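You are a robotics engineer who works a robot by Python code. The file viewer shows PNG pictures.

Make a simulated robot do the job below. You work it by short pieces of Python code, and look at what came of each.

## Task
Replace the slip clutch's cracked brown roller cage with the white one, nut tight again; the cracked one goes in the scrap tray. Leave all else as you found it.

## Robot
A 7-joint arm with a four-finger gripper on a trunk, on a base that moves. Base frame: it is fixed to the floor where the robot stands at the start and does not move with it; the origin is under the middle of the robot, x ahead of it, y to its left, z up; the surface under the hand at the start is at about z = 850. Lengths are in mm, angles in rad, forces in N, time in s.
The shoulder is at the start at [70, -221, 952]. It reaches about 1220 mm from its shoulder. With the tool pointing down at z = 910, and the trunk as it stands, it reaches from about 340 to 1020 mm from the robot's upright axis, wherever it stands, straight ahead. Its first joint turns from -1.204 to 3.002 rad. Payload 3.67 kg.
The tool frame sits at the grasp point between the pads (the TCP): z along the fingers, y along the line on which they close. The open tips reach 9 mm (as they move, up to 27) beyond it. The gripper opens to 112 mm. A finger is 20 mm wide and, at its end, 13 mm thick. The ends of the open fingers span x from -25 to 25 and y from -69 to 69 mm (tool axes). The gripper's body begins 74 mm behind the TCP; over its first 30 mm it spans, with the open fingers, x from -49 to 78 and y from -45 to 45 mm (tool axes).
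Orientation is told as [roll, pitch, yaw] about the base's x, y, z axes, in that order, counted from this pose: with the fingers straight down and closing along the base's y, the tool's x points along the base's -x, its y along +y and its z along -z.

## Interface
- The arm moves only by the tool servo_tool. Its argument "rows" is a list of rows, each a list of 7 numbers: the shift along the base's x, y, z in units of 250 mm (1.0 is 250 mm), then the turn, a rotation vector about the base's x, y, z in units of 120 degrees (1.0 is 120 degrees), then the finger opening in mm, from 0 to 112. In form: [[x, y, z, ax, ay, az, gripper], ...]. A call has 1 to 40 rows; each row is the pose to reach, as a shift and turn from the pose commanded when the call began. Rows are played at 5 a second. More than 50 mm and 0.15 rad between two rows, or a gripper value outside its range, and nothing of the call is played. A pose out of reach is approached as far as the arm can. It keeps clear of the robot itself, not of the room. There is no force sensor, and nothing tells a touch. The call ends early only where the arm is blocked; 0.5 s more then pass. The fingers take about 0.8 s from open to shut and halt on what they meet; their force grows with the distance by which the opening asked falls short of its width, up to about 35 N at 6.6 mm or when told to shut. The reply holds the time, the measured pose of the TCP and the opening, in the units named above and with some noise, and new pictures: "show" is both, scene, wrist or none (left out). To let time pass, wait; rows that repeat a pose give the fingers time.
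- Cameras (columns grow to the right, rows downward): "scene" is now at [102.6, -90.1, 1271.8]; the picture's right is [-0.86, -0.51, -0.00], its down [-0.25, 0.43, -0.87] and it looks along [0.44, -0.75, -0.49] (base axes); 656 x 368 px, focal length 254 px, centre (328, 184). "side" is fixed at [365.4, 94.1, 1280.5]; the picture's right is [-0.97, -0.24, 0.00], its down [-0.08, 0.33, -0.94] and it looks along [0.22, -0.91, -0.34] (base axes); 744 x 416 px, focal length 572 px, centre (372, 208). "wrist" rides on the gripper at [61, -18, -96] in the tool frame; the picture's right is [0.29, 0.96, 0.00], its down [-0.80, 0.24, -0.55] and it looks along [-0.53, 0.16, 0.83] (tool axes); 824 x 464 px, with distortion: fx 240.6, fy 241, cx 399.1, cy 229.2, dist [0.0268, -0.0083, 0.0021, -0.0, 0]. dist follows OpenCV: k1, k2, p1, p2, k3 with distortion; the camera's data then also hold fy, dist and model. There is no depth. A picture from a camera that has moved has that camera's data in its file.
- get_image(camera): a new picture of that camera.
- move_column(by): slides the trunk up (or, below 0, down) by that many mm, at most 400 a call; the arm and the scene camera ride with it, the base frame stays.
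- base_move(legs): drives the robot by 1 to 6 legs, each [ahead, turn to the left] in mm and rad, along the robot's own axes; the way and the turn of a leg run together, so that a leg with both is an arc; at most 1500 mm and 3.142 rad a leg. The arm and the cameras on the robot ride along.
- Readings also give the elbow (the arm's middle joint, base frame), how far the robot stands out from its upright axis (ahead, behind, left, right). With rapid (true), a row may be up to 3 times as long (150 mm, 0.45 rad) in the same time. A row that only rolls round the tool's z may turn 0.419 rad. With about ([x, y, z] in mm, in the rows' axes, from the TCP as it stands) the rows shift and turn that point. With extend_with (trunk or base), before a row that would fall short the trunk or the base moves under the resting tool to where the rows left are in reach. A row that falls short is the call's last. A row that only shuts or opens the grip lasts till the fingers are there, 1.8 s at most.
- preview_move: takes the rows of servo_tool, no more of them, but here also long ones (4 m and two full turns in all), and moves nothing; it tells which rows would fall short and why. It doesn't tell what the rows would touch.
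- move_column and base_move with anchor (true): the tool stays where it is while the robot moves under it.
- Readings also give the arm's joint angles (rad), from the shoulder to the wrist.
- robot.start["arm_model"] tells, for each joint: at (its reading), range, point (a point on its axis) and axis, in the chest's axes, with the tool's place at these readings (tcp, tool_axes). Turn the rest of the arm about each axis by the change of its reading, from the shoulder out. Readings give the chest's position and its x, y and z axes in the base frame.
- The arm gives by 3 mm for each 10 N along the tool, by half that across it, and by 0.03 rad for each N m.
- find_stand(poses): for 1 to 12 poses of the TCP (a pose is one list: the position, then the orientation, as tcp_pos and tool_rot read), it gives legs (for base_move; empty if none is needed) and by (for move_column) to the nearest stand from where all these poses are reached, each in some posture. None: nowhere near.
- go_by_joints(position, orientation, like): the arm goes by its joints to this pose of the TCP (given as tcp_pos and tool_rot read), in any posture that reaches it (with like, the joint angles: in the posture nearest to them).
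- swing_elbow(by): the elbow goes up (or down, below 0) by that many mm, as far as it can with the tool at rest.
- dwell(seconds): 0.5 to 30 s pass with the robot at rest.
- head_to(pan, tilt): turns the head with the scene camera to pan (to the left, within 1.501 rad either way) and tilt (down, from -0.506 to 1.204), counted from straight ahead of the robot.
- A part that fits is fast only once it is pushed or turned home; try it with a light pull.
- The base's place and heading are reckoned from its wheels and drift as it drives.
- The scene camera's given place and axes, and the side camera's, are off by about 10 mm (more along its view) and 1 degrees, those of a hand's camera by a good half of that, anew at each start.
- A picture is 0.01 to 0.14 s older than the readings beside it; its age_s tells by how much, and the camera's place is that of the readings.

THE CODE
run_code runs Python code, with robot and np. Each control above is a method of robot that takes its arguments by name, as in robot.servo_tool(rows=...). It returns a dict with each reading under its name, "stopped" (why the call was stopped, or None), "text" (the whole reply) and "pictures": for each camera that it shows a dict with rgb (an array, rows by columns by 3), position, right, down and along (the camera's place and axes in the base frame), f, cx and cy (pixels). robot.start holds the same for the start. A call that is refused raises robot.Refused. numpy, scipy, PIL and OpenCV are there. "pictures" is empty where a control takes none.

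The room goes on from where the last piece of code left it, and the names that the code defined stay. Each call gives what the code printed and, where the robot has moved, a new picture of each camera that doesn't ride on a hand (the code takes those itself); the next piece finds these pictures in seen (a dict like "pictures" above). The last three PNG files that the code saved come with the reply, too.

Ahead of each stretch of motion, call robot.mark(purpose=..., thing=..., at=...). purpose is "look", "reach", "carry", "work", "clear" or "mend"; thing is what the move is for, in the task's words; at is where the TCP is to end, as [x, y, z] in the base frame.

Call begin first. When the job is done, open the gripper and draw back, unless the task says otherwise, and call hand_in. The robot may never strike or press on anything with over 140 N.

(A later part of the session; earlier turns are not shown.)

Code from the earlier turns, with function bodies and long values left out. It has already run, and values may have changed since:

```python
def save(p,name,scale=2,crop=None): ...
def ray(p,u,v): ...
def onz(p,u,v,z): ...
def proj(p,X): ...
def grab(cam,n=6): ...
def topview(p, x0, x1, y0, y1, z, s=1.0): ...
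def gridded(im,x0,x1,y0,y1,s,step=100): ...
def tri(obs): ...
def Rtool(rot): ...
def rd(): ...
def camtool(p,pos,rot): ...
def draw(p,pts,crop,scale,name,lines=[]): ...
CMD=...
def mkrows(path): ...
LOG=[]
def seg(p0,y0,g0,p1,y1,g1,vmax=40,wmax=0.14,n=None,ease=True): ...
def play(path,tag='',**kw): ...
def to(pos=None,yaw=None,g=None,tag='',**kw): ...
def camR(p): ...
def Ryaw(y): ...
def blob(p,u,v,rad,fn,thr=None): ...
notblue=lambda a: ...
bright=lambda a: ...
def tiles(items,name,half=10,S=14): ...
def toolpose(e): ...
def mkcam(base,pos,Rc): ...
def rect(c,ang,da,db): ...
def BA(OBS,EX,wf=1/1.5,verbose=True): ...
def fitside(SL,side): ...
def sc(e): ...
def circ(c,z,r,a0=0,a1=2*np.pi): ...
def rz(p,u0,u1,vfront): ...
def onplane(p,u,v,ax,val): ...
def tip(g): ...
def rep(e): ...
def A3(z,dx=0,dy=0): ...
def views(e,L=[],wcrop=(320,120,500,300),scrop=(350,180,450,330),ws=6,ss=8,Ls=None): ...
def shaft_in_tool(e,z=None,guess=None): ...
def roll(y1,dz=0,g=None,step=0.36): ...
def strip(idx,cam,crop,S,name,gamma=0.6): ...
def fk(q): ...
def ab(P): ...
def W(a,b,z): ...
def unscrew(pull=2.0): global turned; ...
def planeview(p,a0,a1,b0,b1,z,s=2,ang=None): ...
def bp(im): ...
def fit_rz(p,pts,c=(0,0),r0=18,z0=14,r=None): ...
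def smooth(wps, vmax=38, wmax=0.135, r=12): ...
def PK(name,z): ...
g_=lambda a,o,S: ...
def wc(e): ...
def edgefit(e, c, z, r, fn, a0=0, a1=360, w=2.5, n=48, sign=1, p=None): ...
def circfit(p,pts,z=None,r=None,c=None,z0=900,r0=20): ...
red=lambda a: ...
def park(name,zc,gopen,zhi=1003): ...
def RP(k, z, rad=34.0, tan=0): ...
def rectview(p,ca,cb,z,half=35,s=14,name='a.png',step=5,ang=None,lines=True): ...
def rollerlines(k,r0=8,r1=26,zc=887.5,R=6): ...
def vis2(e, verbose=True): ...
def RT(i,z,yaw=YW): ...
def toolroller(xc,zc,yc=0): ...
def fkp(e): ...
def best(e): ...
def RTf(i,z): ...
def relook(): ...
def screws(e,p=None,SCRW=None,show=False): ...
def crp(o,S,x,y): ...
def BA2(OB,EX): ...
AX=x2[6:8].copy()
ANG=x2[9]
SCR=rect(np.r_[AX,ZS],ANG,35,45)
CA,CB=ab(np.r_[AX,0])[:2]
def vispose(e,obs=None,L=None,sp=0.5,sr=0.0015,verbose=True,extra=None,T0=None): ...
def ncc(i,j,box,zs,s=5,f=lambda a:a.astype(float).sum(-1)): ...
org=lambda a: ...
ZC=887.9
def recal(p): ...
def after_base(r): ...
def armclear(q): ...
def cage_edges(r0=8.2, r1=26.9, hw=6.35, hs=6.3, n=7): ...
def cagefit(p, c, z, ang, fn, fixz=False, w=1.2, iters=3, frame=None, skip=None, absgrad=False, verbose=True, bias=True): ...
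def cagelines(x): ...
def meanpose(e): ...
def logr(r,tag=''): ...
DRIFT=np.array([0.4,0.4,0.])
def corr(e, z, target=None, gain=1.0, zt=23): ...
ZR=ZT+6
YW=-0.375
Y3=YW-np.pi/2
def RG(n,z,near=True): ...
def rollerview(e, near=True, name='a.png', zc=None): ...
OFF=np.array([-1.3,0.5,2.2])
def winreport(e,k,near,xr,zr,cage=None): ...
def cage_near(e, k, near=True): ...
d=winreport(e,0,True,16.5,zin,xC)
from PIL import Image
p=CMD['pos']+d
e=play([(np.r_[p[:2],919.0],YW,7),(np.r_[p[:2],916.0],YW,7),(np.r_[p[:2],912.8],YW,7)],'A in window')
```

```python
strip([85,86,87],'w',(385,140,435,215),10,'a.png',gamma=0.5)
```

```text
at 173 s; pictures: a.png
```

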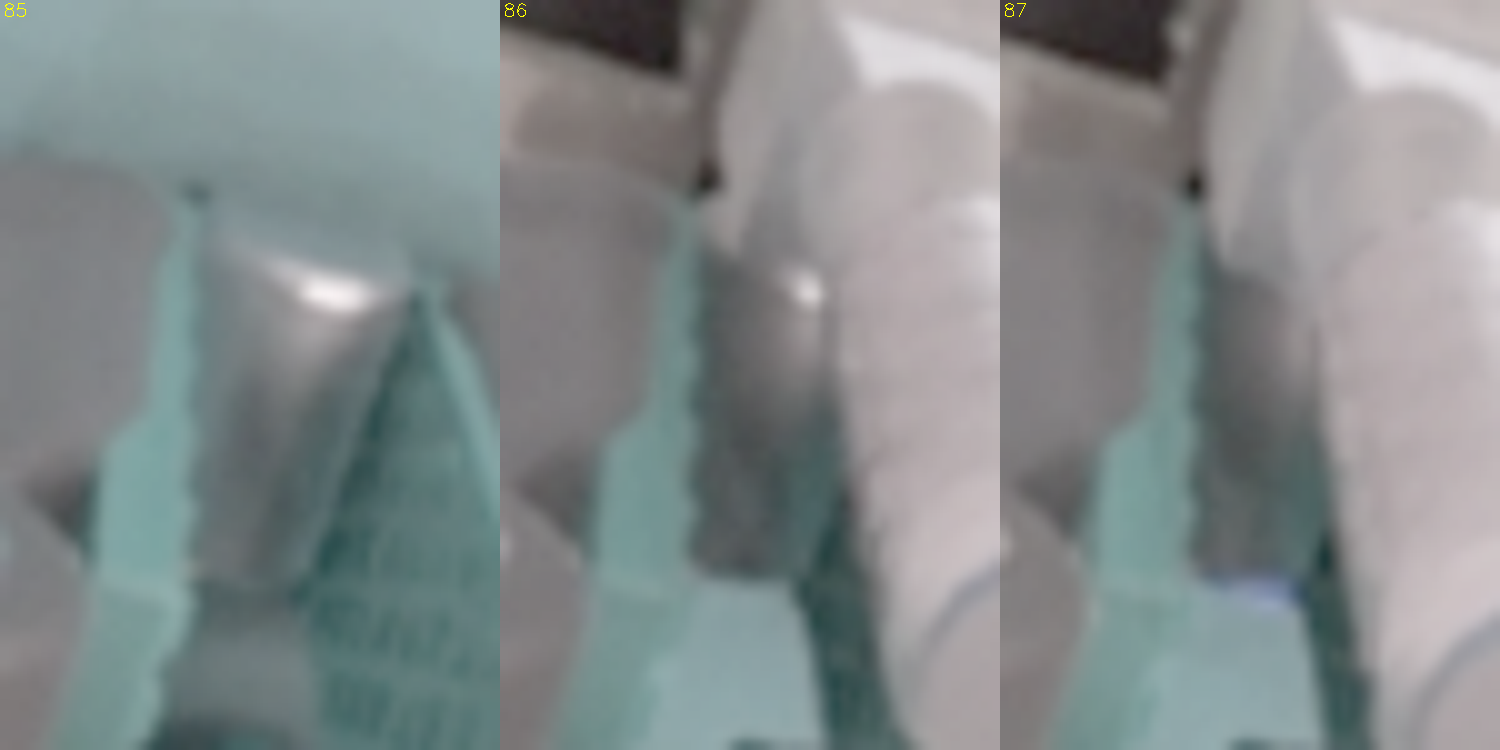

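```python
p=CMD['pos'].copy()
robot.mark(purpose='clear',thing='first roller',at=list(RP(0,937,rad=42)+OFF))
e=play([(p,YW,11),(p,YW,15),(p+[0,0,1],YW,20),(p+[0,0,8],YW,23),(RP(0,937,rad=42),YW,23)],'A released')
vispose(e,sp=0.8)
views(e,rollerlines(0,8.55,26.55,zc=888.9),wcrop=(350,60,490,220),ws=6)
```

```text
88 A released t 174.5 stop None cmd [ 553.7 -674.5  934.8] -0.375 pos [ 554.6 -672.7  936.5] [ 0.004 -0.002 -0.366] g 22.8 q [ 2.609  0.422 -0.188  2.108 -0.572 -0.476  0.099]
   mean [ 553.62 -672.9   936.84] ab [ 42.7    1.48 936.84] dev [ 1.19  1.12 -0.16] elbow [ 512. -433. 1572.] right 521.0
   vis [0, 2, 3] [ 552.62 -673.55  937.31] ab [ 42.     0.5  937.31] dev [0.18 0.47 0.31] rot [ 0.0041 -0.003   0.0077] cost 1.8
at 174 s; pictures: scene, side, a.png, b.png
```

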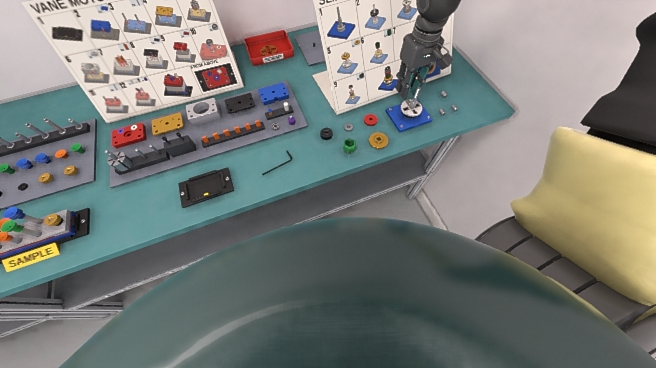

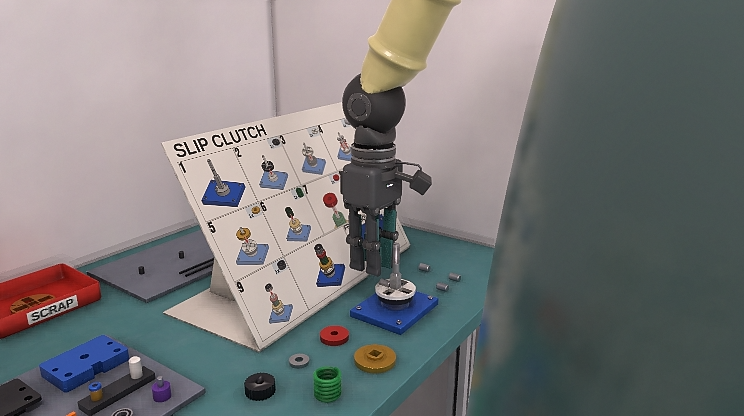

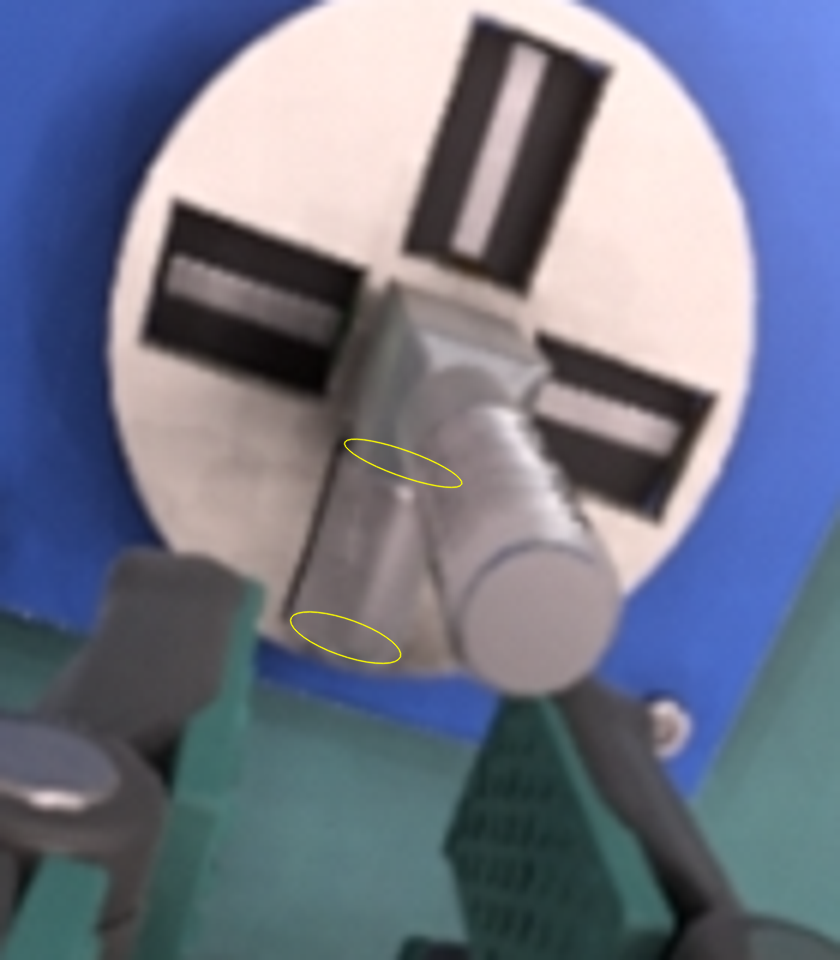

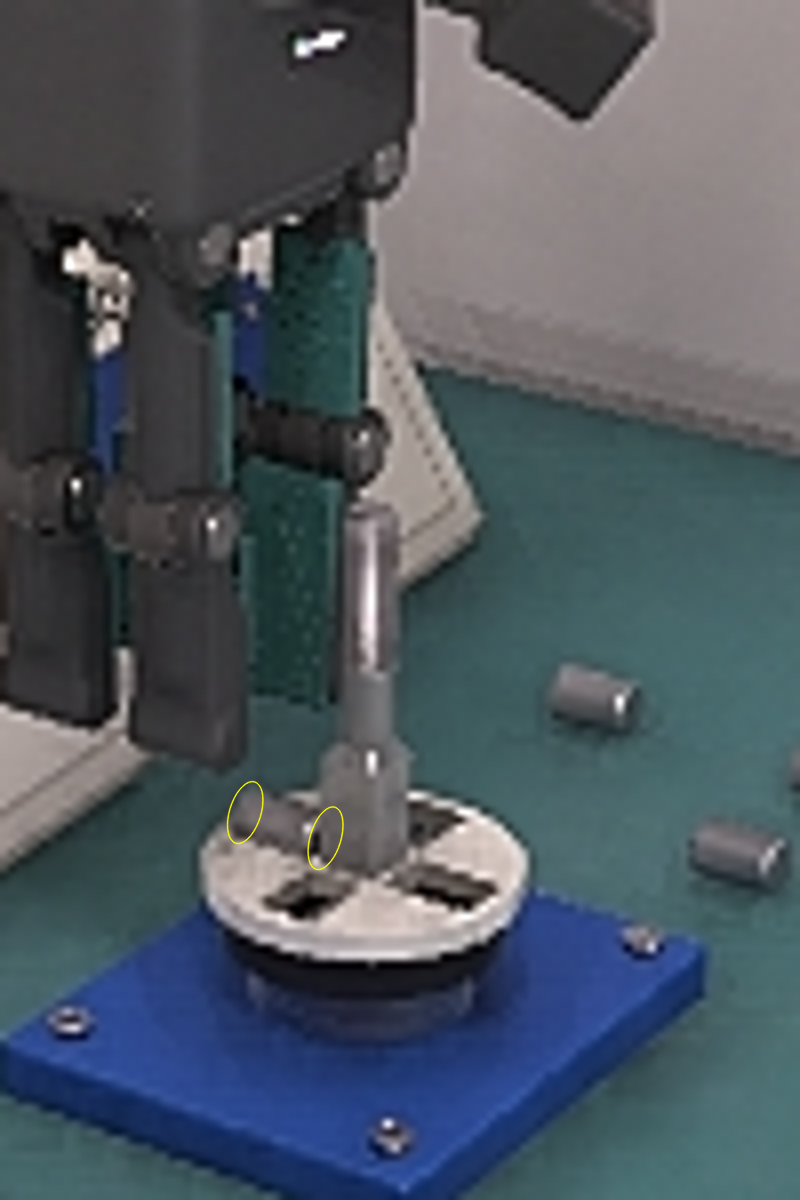

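```python
robot.mark(purpose='reach',thing='second roller',at=list(RG('C',880.5,False)+OFF))
path=smooth([(W(CA+40,CB-58,937)-OFF,YW,23),(RG('C',915,False),YW,23),(RG('C',893,False),YW,23,22),(RG('C',881.5,False),YW,23,10)])
e=play(path,'at C')
vispose(e,sp=0.8)
rollerview(e,near=False)
draw(wc(e),[],(350,140,490,280),6,'b.png',[]);
```

```text
89 at C t 176.1 stop None cmd [ 437.8 -737.6  879.3] -0.375 pos [ 436.3 -738.6  881.2] [ 0.005  0.    -0.366] g 22.8 q [ 2.63   0.565 -0.415  2.149 -0.695 -0.36  -0.024]
   mean [ 435.69 -738.34  880.92] ab [ -43.51 -102.26  880.92] dev [-0.78 -1.27 -0.58] elbow [ 481. -503. 1541.] right 610.0
   vis [] [ 435.69 -738.34  880.92] ab [ -43.51 -102.26  880.92] dev [-0.78 -1.27 -0.58] rot [ 0.0057 -0.0031  0.0083] cost 0.0
at 176 s; pictures: scene, side, a.png, b.png
```

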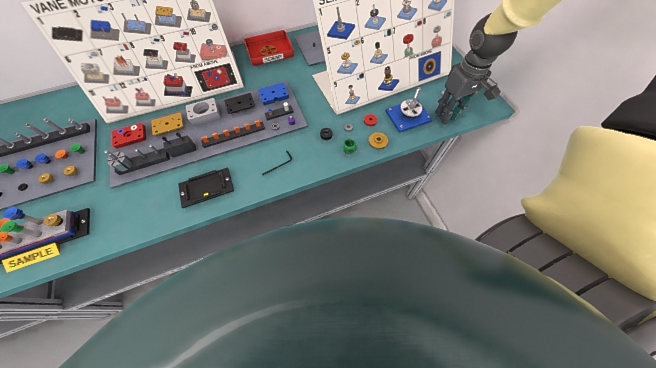

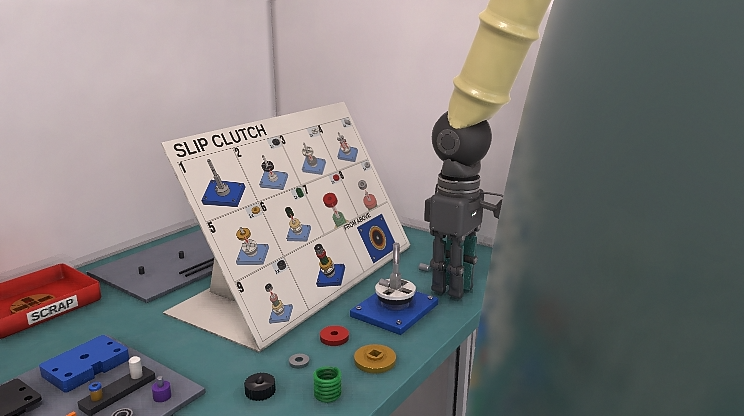

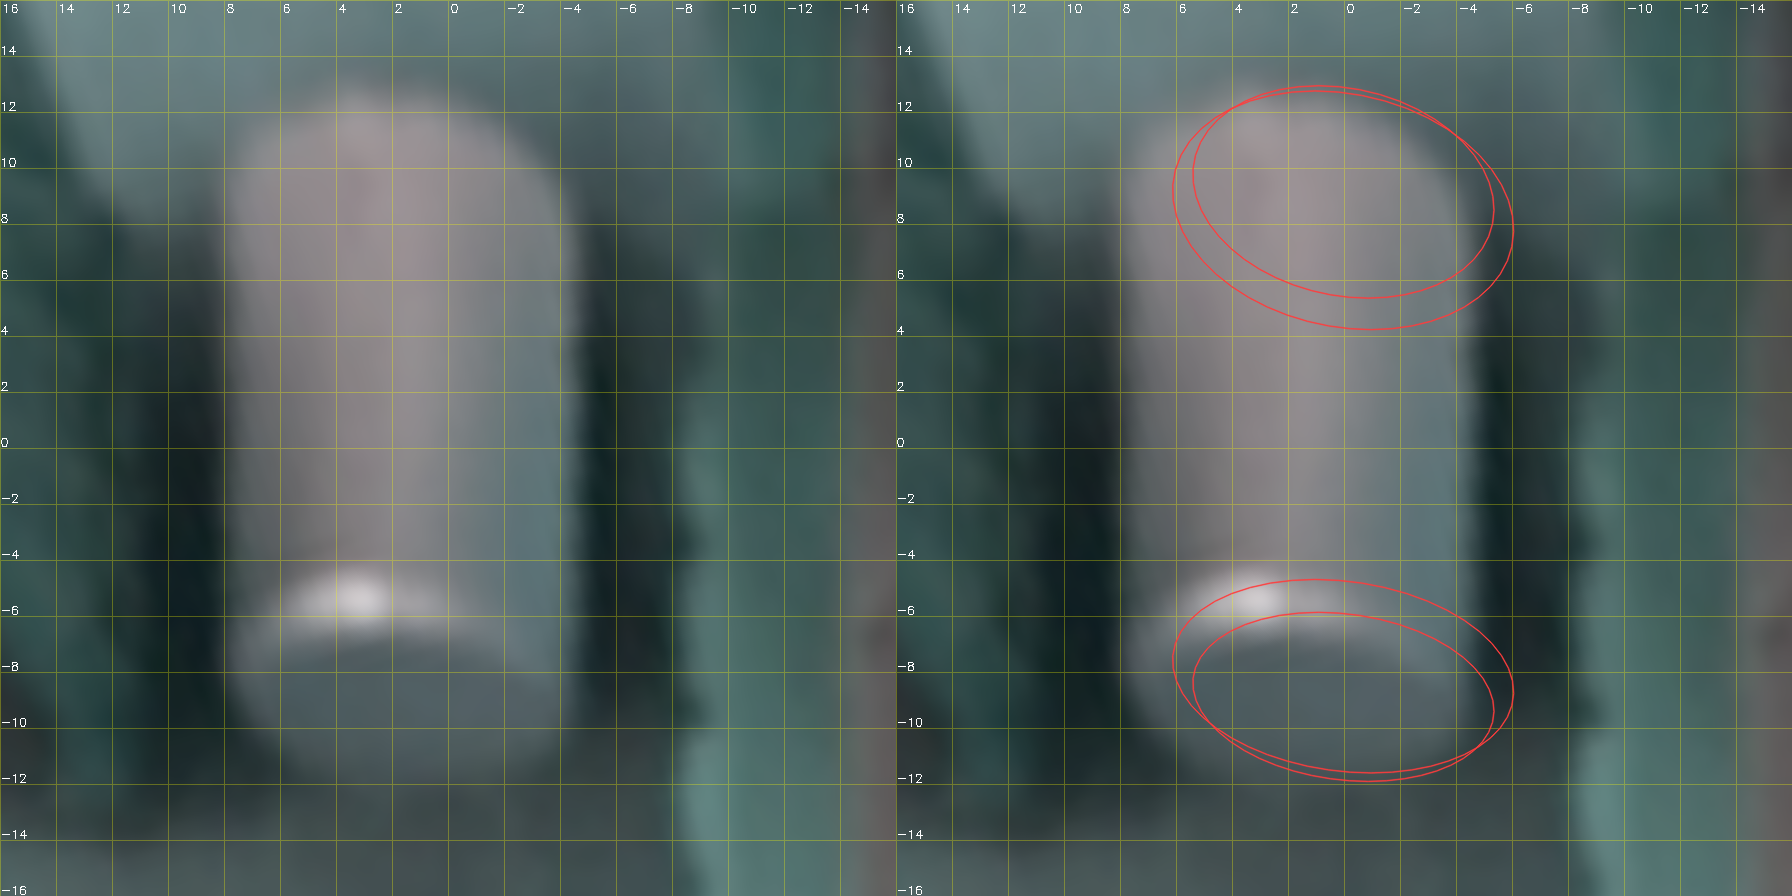

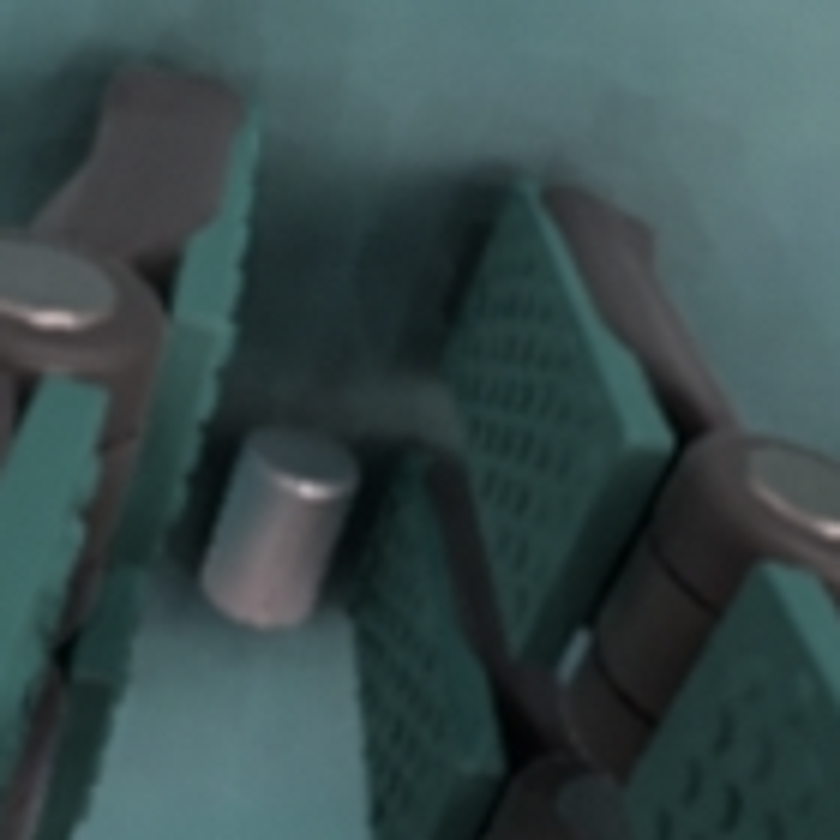

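```python
Av=np.array([np.cos(ANG),np.sin(ANG),0]); Bv=np.array([-np.sin(ANG),np.cos(ANG),0])
p=CMD['pos']+Bv*1.5
e=play([(p,YW,19),(p,YW,14),(p,YW,7),(p,YW,7)],'grip C')
vispose(e,sp=0.8); rollerview(e,near=False)
zinC=e['vT'][2]-ZR; print(zinC)
```

```text
90 grip C t 177.4 stop None cmd [ 438.3 -736.2  879.3] -0.375 pos [ 437.7 -735.3  881.3] [ 0.006 -0.001 -0.371] g 12.1 q [ 2.628  0.562 -0.414  2.152 -0.689 -0.356 -0.019]
   mean [ 436.8  -735.91  881.19] ab [-43.35 -99.6  881.19] dev [-0.21 -0.24 -0.31] elbow [ 479. -504. 1542.] right 608.0
   vis [] [ 436.8  -735.91  881.19] ab [-43.35 -99.6  881.19] dev [-0.21 -0.24 -0.31] rot [ 0.0057 -0.0033  0.0031] cost 0.0
26.092728983537427
at 177 s; pictures: scene, side, a.png
```

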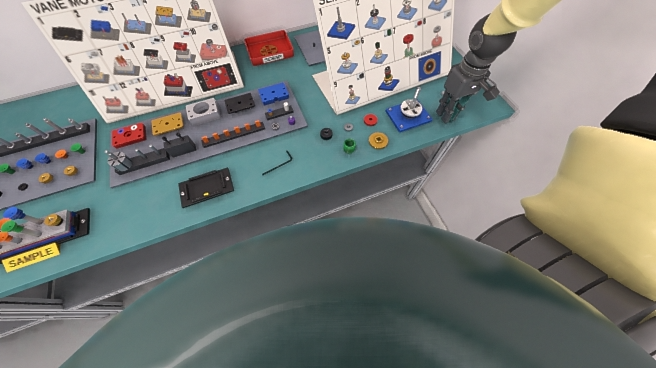

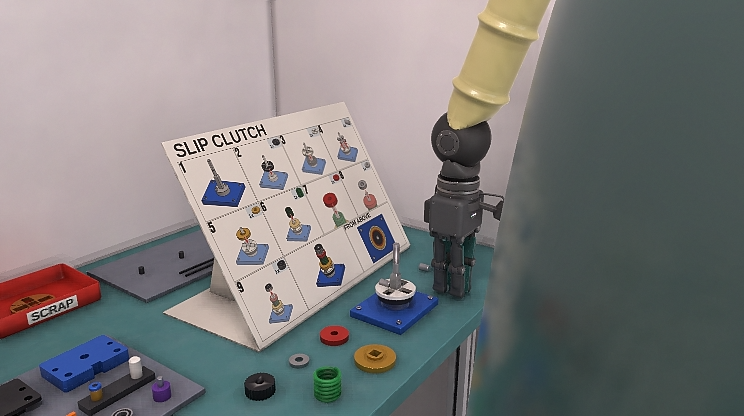

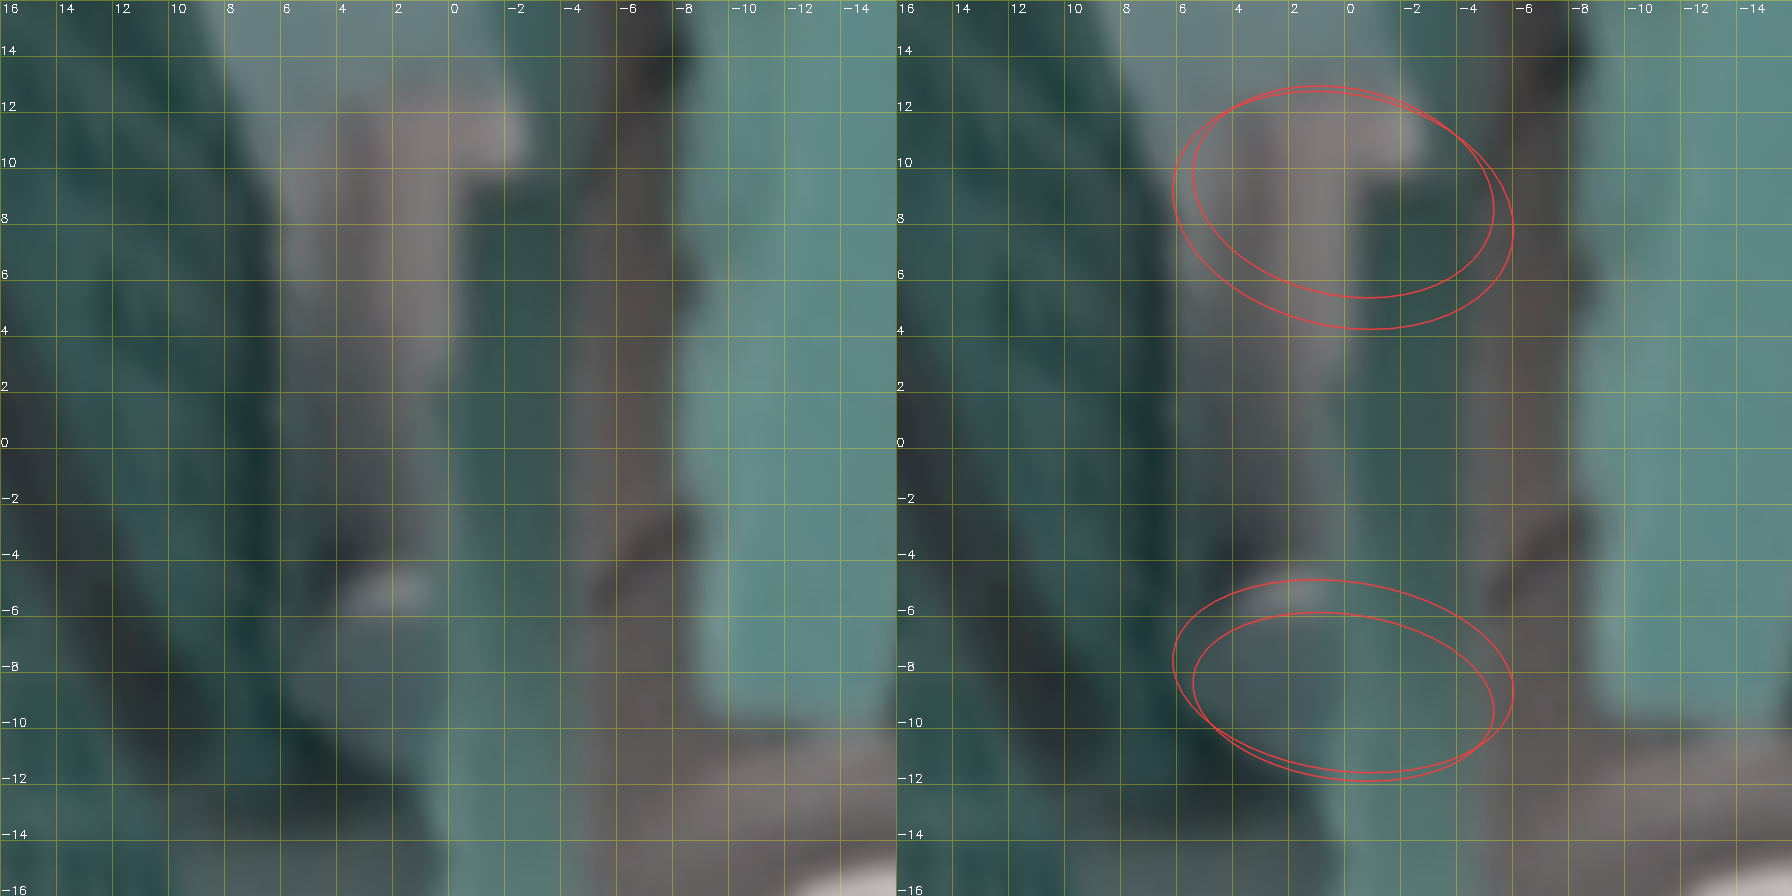

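```python
zinC=26.0; xrC=16.3
tg=RP(2,922.5,rad=17.55+xrC-0.26,tan=-0.33)
robot.mark(purpose='carry',thing='second roller into the white cage',at=list(RP(2,915.5,rad=33.6)+OFF))
p=CMD['pos'].copy()
path=smooth([(p+[0,0,14],YW,7,14),(W(CA-44,CB-75,934)-OFF,YW,7),(W(CA-43,CB-15,935)-OFF,YW,7,30),(RP(2,931,rad=35),YW,7,18),(tg,YW,7,8)])
e=play(path,'C over window')
vispose(e,sp=0.8); d=winreport(e,2,False,xrC,zinC)
draw(wc(e),[],(300,140,520,330),5,'a.png',cagelines(np.r_[AX,ZC,ANG]));
draw(sc(e),[],(350,220,450,330),8,'b.png',rollerlines(2,8.55,26.55,zc=888.9));
```

```text
91 C over window t 179.2 stop None cmd [ 483.4 -646.8  920.3] -0.375 pos [ 483.5 -646.1  922.5] [ 0.006 -0.001 -0.371] g 12.1 q [ 2.658  0.407 -0.291  2.265 -0.618 -0.347  0.108]
   mean [ 483.03 -646.3   922.43] ab [-32.74   0.68 922.43] dev [ 0.92  0.02 -0.07] elbow [ 491. -429. 1585.] right 522.0
   vis [3] [ 481.73 -646.78  922.17] ab [-33.78  -0.24 922.17] dev [-0.38 -0.46 -0.33] rot [ 0.0064 -0.0038  0.0038] cost 1.6
   need radial 0.10 tangential -0.05 ; roller centre z 896.19
at 179 s; pictures: scene, side, a.png, b.png
```

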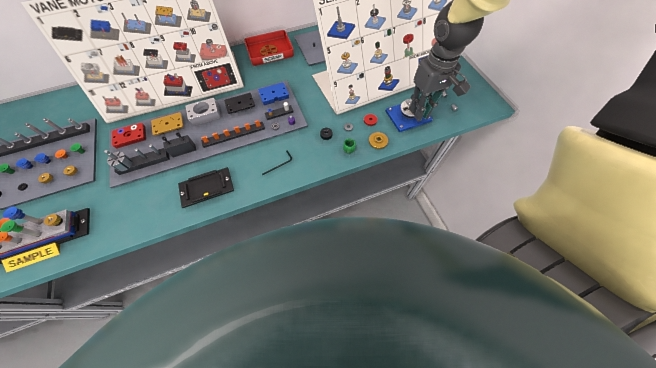

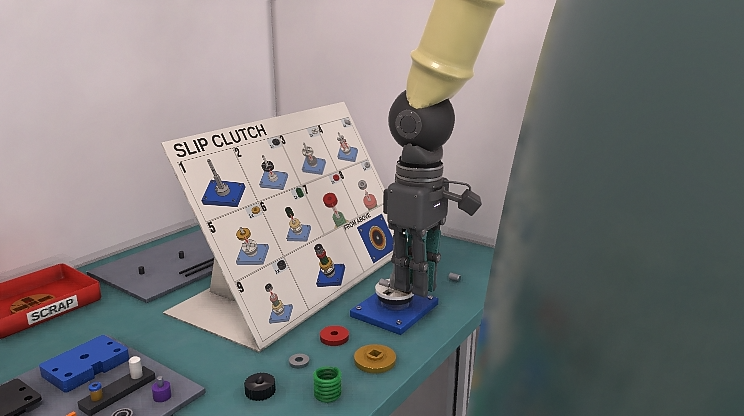

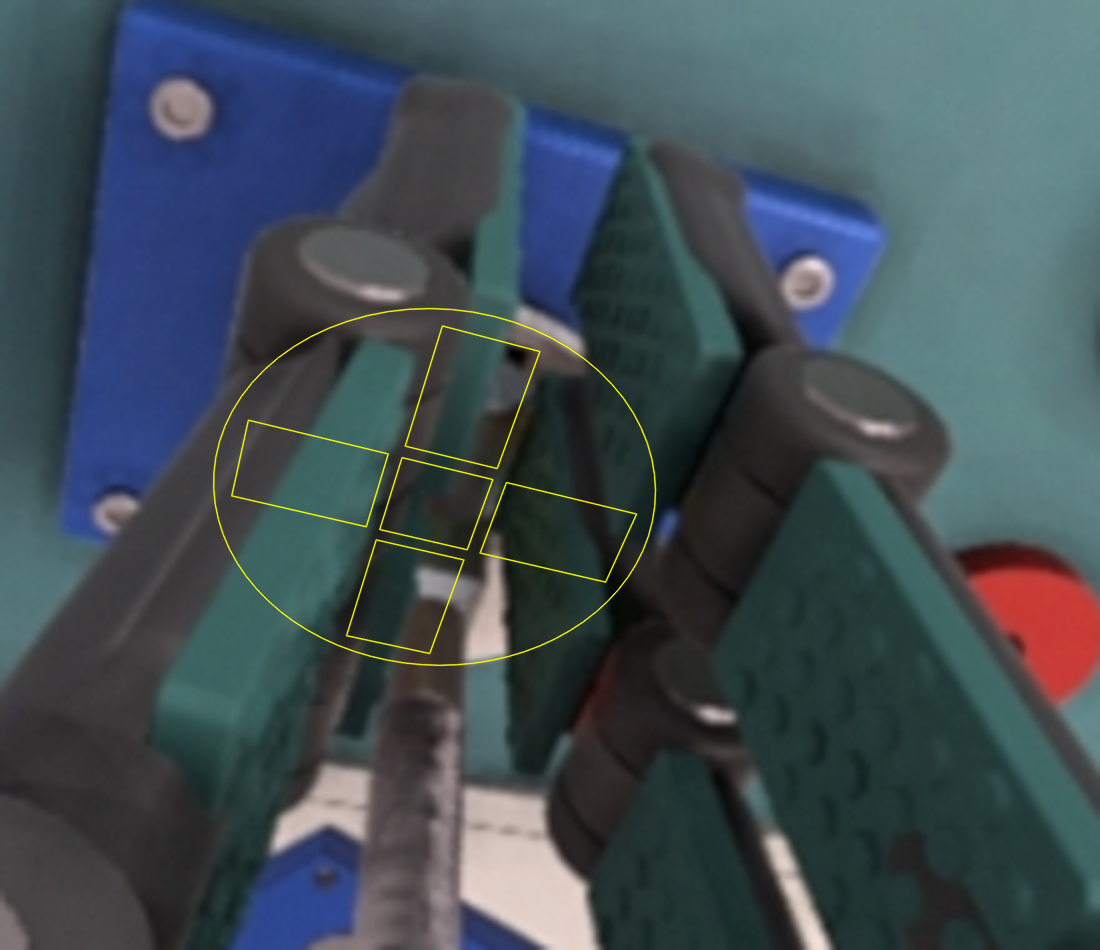

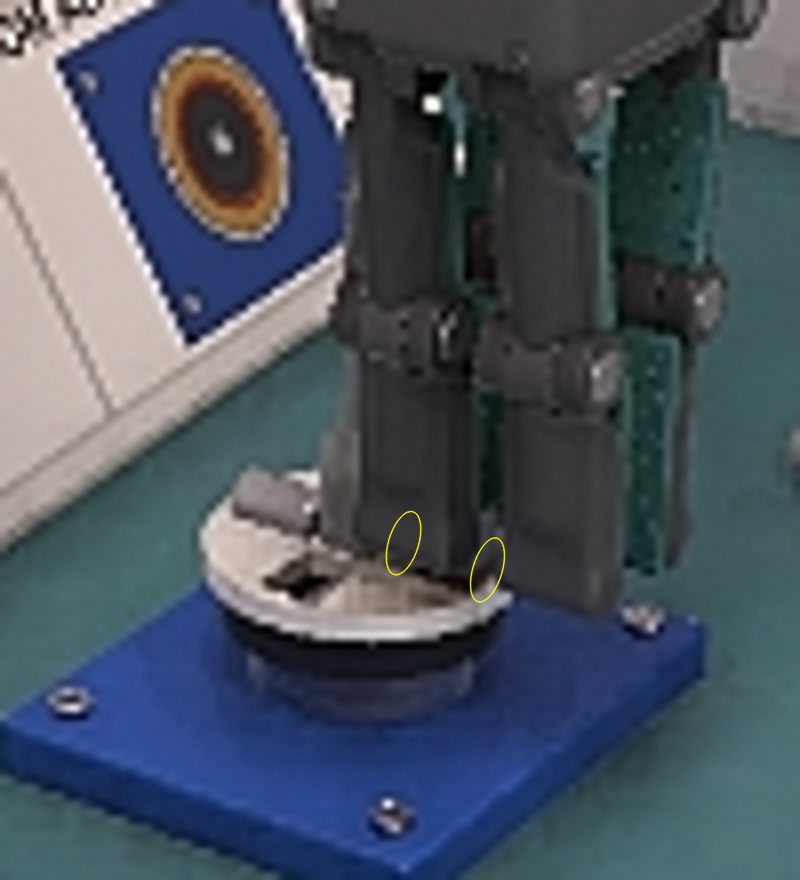

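```python
for k,S in enumerate(SCR): print(k,np.round(S,2),np.round(proj(wc(e),S),2))
draw(wc(e),SCR,(300,140,520,260),7,'a.png',[circ(S[:2],S[2],4.25) for S in SCR]);
```

```text
0 [ 496.98 -604.17  862.67] [460.72 196.48]
1 [ 562.22 -629.54  862.67] [426.88 265.7 ]
2 [ 529.61 -713.42  862.67] [323.29 242.47]
3 [ 464.36 -688.06  862.67] [335.95 161.25]
at 179 s; pictures: a.png
```

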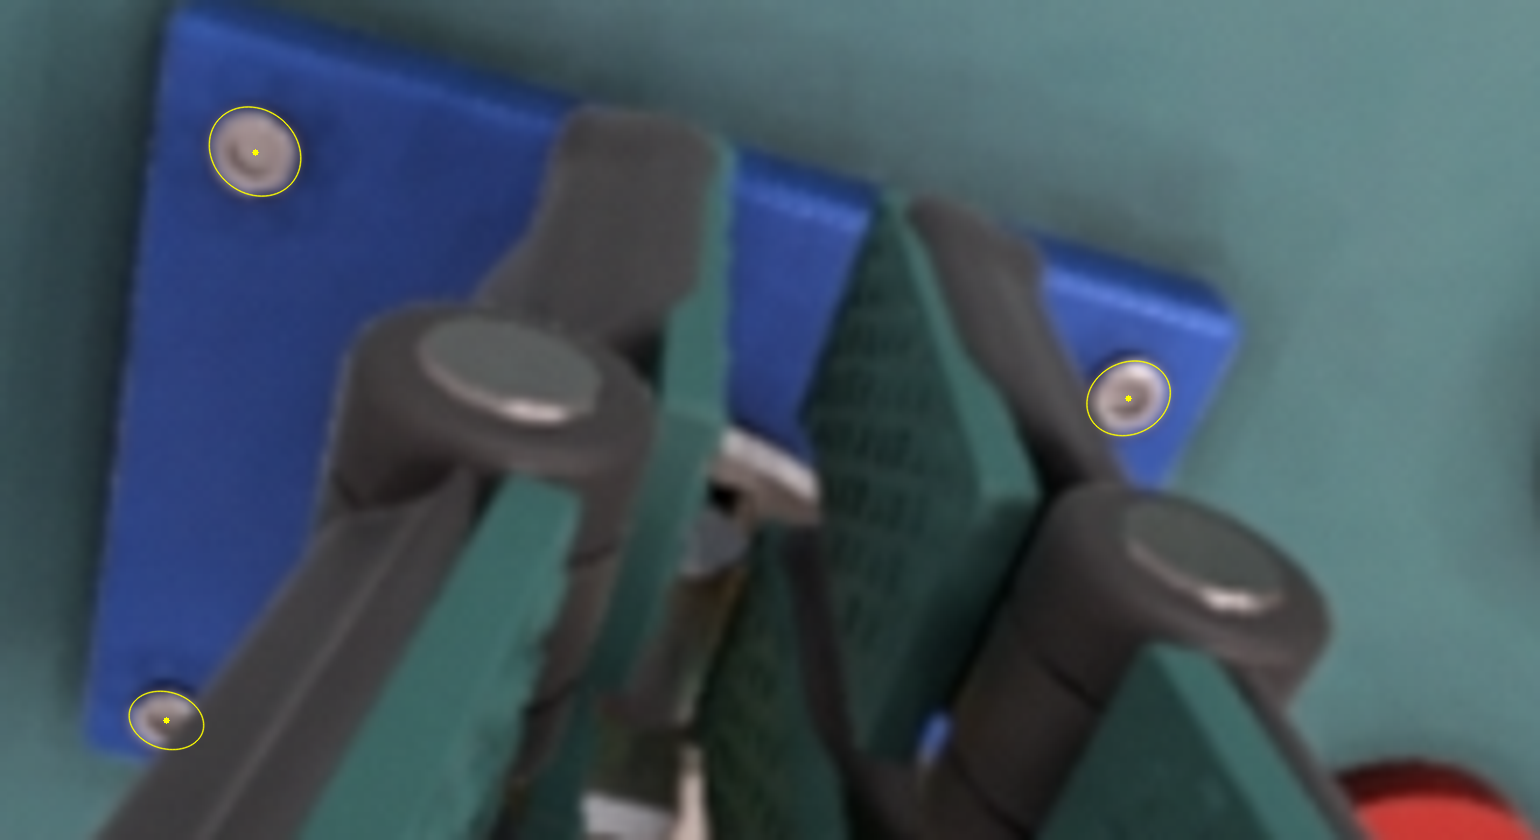

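```python
p=CMD['pos']+Bv*0.2
e=play([(np.r_[p[:2],918.0],YW,7),(np.r_[p[:2],915.0],YW,7),(np.r_[p[:2],913.0],YW,7)],'C in window')
vispose(e,sp=0.8); d=winreport(e,2,False,xrC,zinC)
strip([90,91,92],'w',(370,190,430,260),8,'a.png',gamma=0.5)
draw(sc(e),[],(350,220,450,330),8,'b.png',rollerlines(2,8.55,26.55,zc=888.9));
```

```text
92 C in window t 180.3 stop None cmd [ 483.5 -646.6  913. ] -0.375 pos [ 483.  -645.2  914.9] [ 0.006 -0.003 -0.371] g 12.1 q [ 2.642  0.407 -0.291  2.264 -0.62  -0.333  0.11 ]
   mean [ 482.45 -645.93  915.65] ab [-33.41   0.82 915.65] dev [0.27 0.2  0.45] elbow [ 498. -429. 1583.] right 521.0
   vis [3] [ 481.74 -646.79  915.68] ab [-33.76  -0.24 915.68] dev [-0.43 -0.65  0.48] rot [ 0.0052 -0.0048  0.0031] cost 1.0
   need radial 0.16 tangential -0.09 ; roller centre z 889.72
at 180 s; pictures: scene, side, a.png, b.png
```

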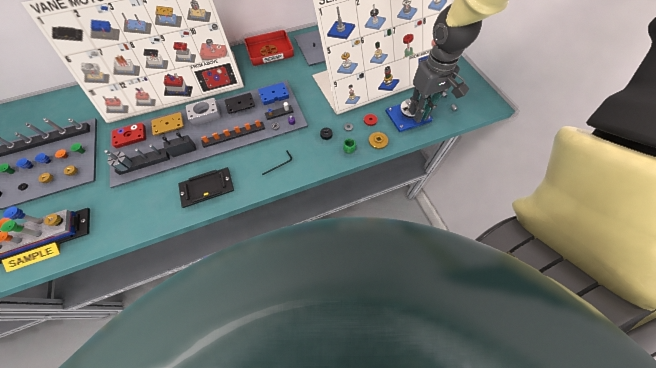

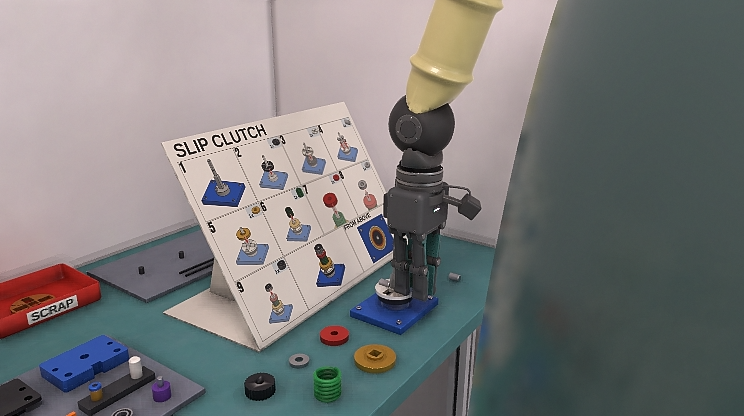

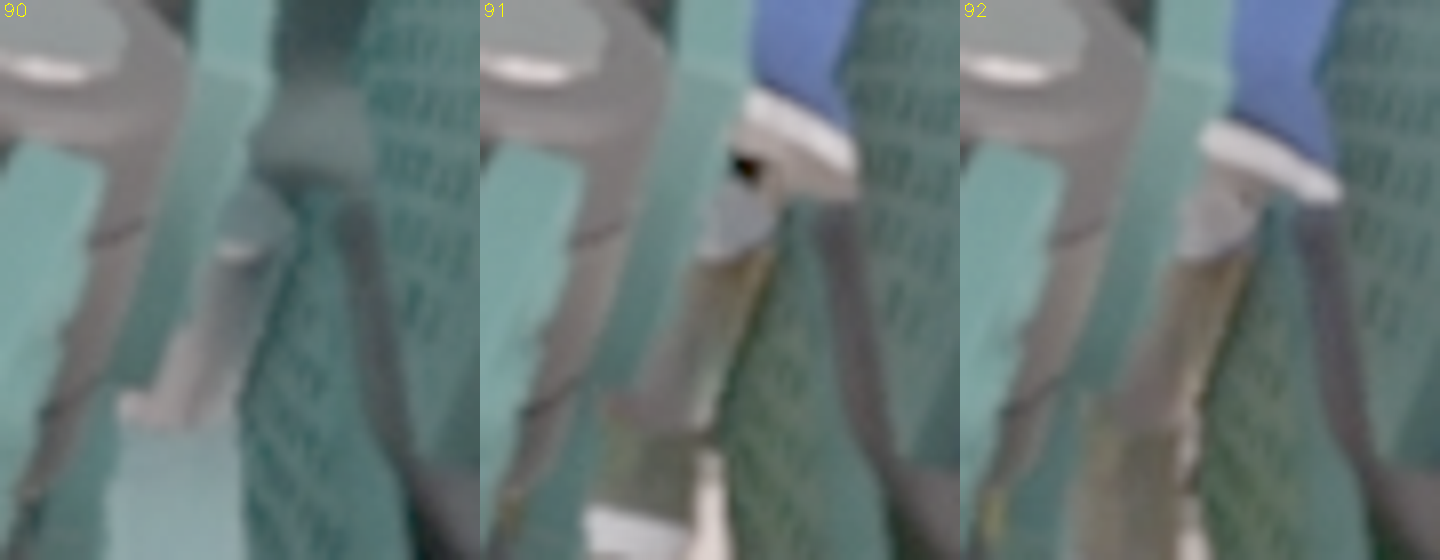

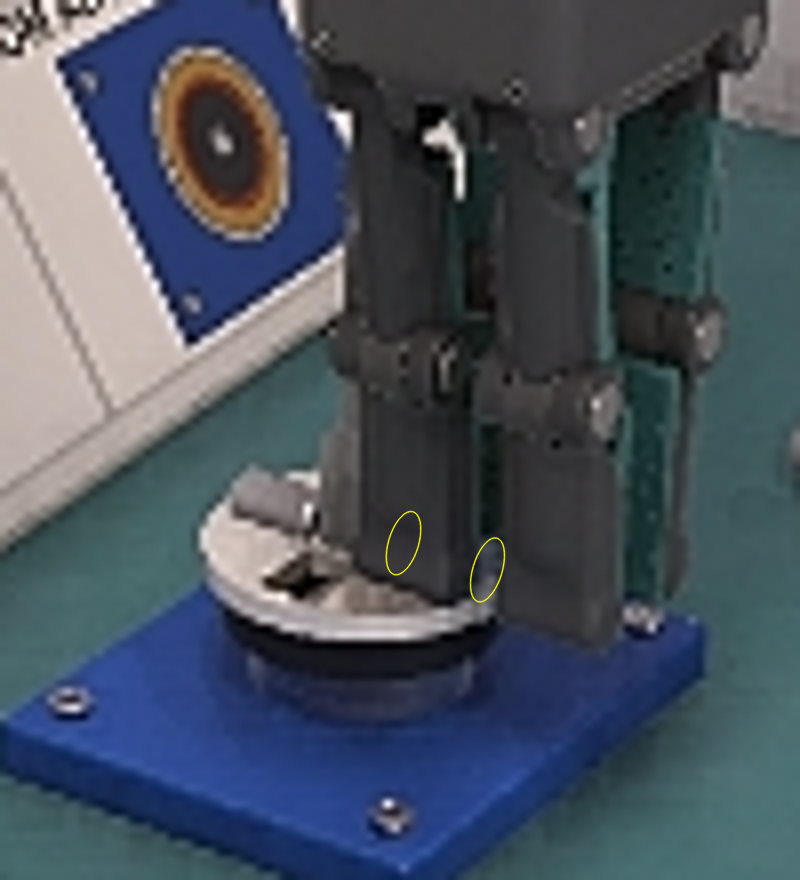

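```python
p=CMD['pos'].copy()
robot.mark(purpose='clear',thing='second roller',at=list(RP(2,937,rad=42)+OFF))
e=play([(p,YW,11),(p,YW,15),(p+[0,0,1],YW,20),(p+[0,0,8],YW,23),(RP(2,937,rad=42),YW,23)],'C released')
draw(sc(e),[],(350,220,450,330),8,'b.png',rollerlines(2,8.55,26.55,zc=888.9));
robot.mark(purpose='reach',thing='third roller',at=list(RG('B',880.8,True)+OFF))
path=smooth([(W(CA-38,CB-60,937)-OFF,YW,23),(RG('B',918,True),YW,23),(RG('B',893,True),YW,23,22),(RG('B',881.3,True),YW,23,10)])
e=play(path,'at B')
vispose(e,sp=0.8)
rollerview(e,near=True)
```

```text
93 C released t 182.2 stop None cmd [ 475.4 -644.1  934.8] -0.375 pos [ 475.9 -642.3  937.1] [ 0.007 -0.002 -0.371] g 23.4 q [ 2.704  0.405 -0.307  2.288 -0.613 -0.367  0.096]
   mean [ 474.31 -642.13  937.12] ab [-42.38   1.41 937.12] dev [0.16 1.45 0.12] elbow [ 470. -429. 1597.] right 522.0
94 at B t 184.2 stop None cmd [ 508.6 -814.5  879.1] -0.375 pos [ 507.8 -814.3  880.5] [ 0.007  0.    -0.371] g 23.4 q [ 2.539  0.646 -0.284  1.897 -0.651 -0.541 -0.077]
   mean [ 507.1  -814.09  880.96] ab [  50.51 -146.98  880.96] dev [-0.21 -0.12 -0.34] elbow [ 501. -535. 1504.] right 645.0
   vis [2, 3] [ 506.68 -814.49  880.86] ab [  50.25 -147.5   880.86] dev [-0.63 -0.52 -0.44] rot [ 0.0071 -0.0037  0.0039] cost 0.3
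at 184 s; pictures: scene, side, b.png, a.png
```

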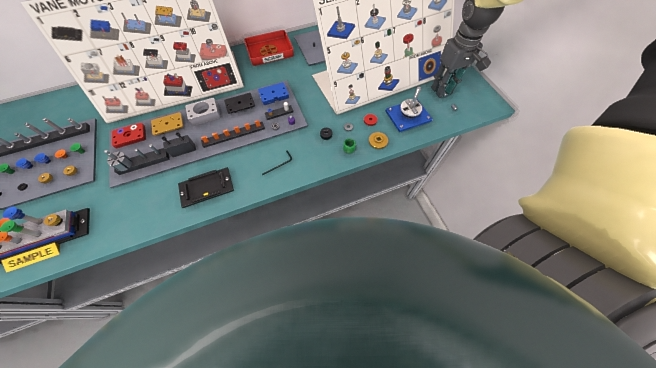

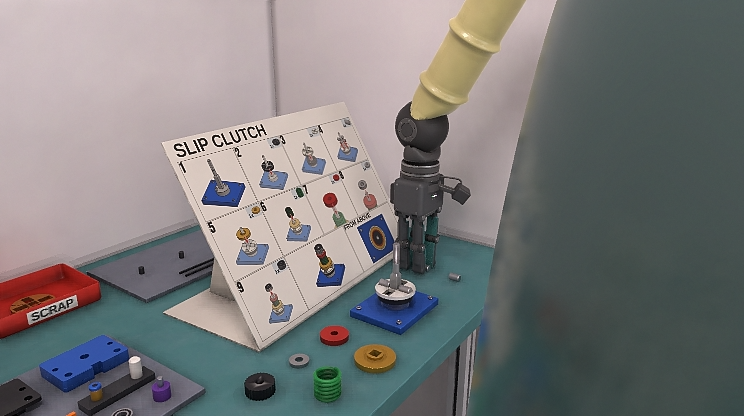

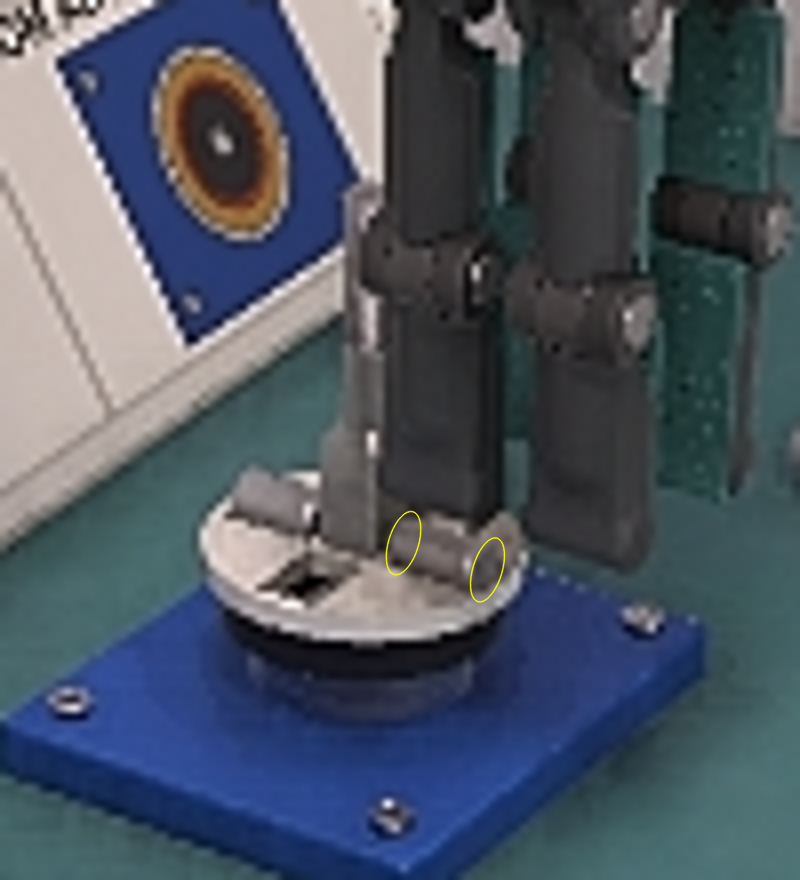

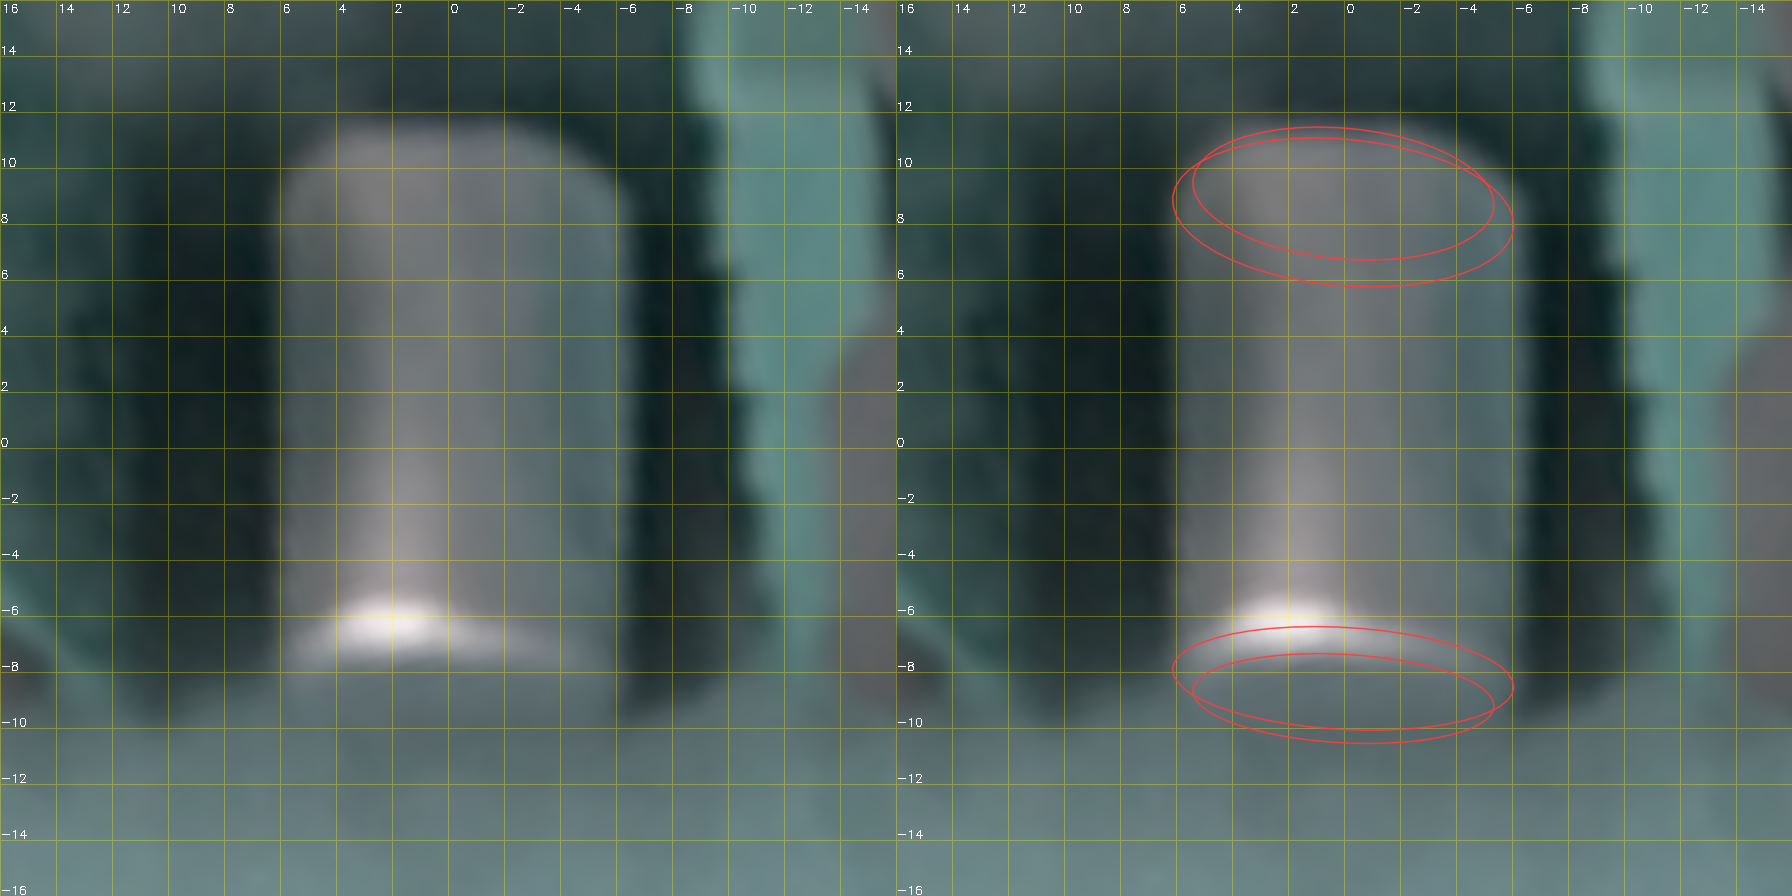

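```python
p=CMD['pos'].copy()
e=play([(p,YW,19),(p,YW,14),(p,YW,7),(p,YW,7)],'grip B')
vispose(e,sp=0.8); rollerview(e,near=True,name='c.png')
zinB=e['vT'][2]-ZR; xrB=16.4; print(zinB)
assert 11<e['g']<13
tg=RP(3,922.5,rad=17.55+xrB-0.33,tan=0.26)
robot.mark(purpose='carry',thing='third roller into the white cage',at=list(RP(3,915.5,rad=33.6)+OFF))
path=smooth([(p+[0,0,14],YW,7,14),(W(CA+20,CB-100,932)-OFF,YW-1.0,7),(W(CA+1,CB-55,935)-OFF,Y3,7,30),(RP(3,931,rad=36),Y3,7,18),(tg,Y3,7,8)])
e=play(path,'B over window')
vispose(e,sp=0.8); d=winreport(e,3,True,xrB,zinB)
draw(wc(e),[],(310,50,530,240),5,'a.png',cagelines(np.r_[AX,ZC,ANG]));
draw(sc(e),[],(350,220,450,330),8,'b.png',rollerlines(3,8.55,26.55,zc=888.9));
```

```text
95 grip B t 185.8 stop None cmd [ 508.6 -814.5  879.1] -0.375 pos [ 508.8 -813.9  881.9] [ 0.009  0.    -0.371] g 12.3 q [ 2.539  0.648 -0.283  1.894 -0.649 -0.545 -0.079]
   mean [ 507.78 -814.22  881.21] ab [  51.19 -146.86  881.21] dev [ 0.47 -0.25 -0.09] elbow [ 500. -535. 1499.] right 646.0
   vis [2, 3] [ 507.44 -814.78  881.03] ab [  51.07 -147.5   881.03] dev [ 0.13 -0.81 -0.27] rot [ 0.0086 -0.0043  0.0038] cost 0.6
25.93199767029455
96 B over window t 189.4 stop None cmd [ 502.7 -690.7  920.3] -1.946 pos [ 501.7 -690.   921.2] [ 0.002  0.002 -1.941] g 12.3 q [ 2.557  0.244 -0.401  2.162  0.098 -0.351  0.986]
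   mean [ 501.37 -689.78  921.94] ab [  0.11 -33.19 921.94] dev [ 0.02  0.45 -0.56] elbow [ 547. -355. 1581.] right 528.0
   vis [0, 1] [ 501.07 -690.16  922.6 ] ab [ -0.03 -33.66 922.6 ] dev [-0.28  0.07  0.1 ] rot [ 0.0007 -0.0044  0.0041] cost 1.2
   need radial 0.35 tangential -0.07 ; roller centre z 896.70
at 189 s; pictures: scene, side, c.png, a.png, b.png
```

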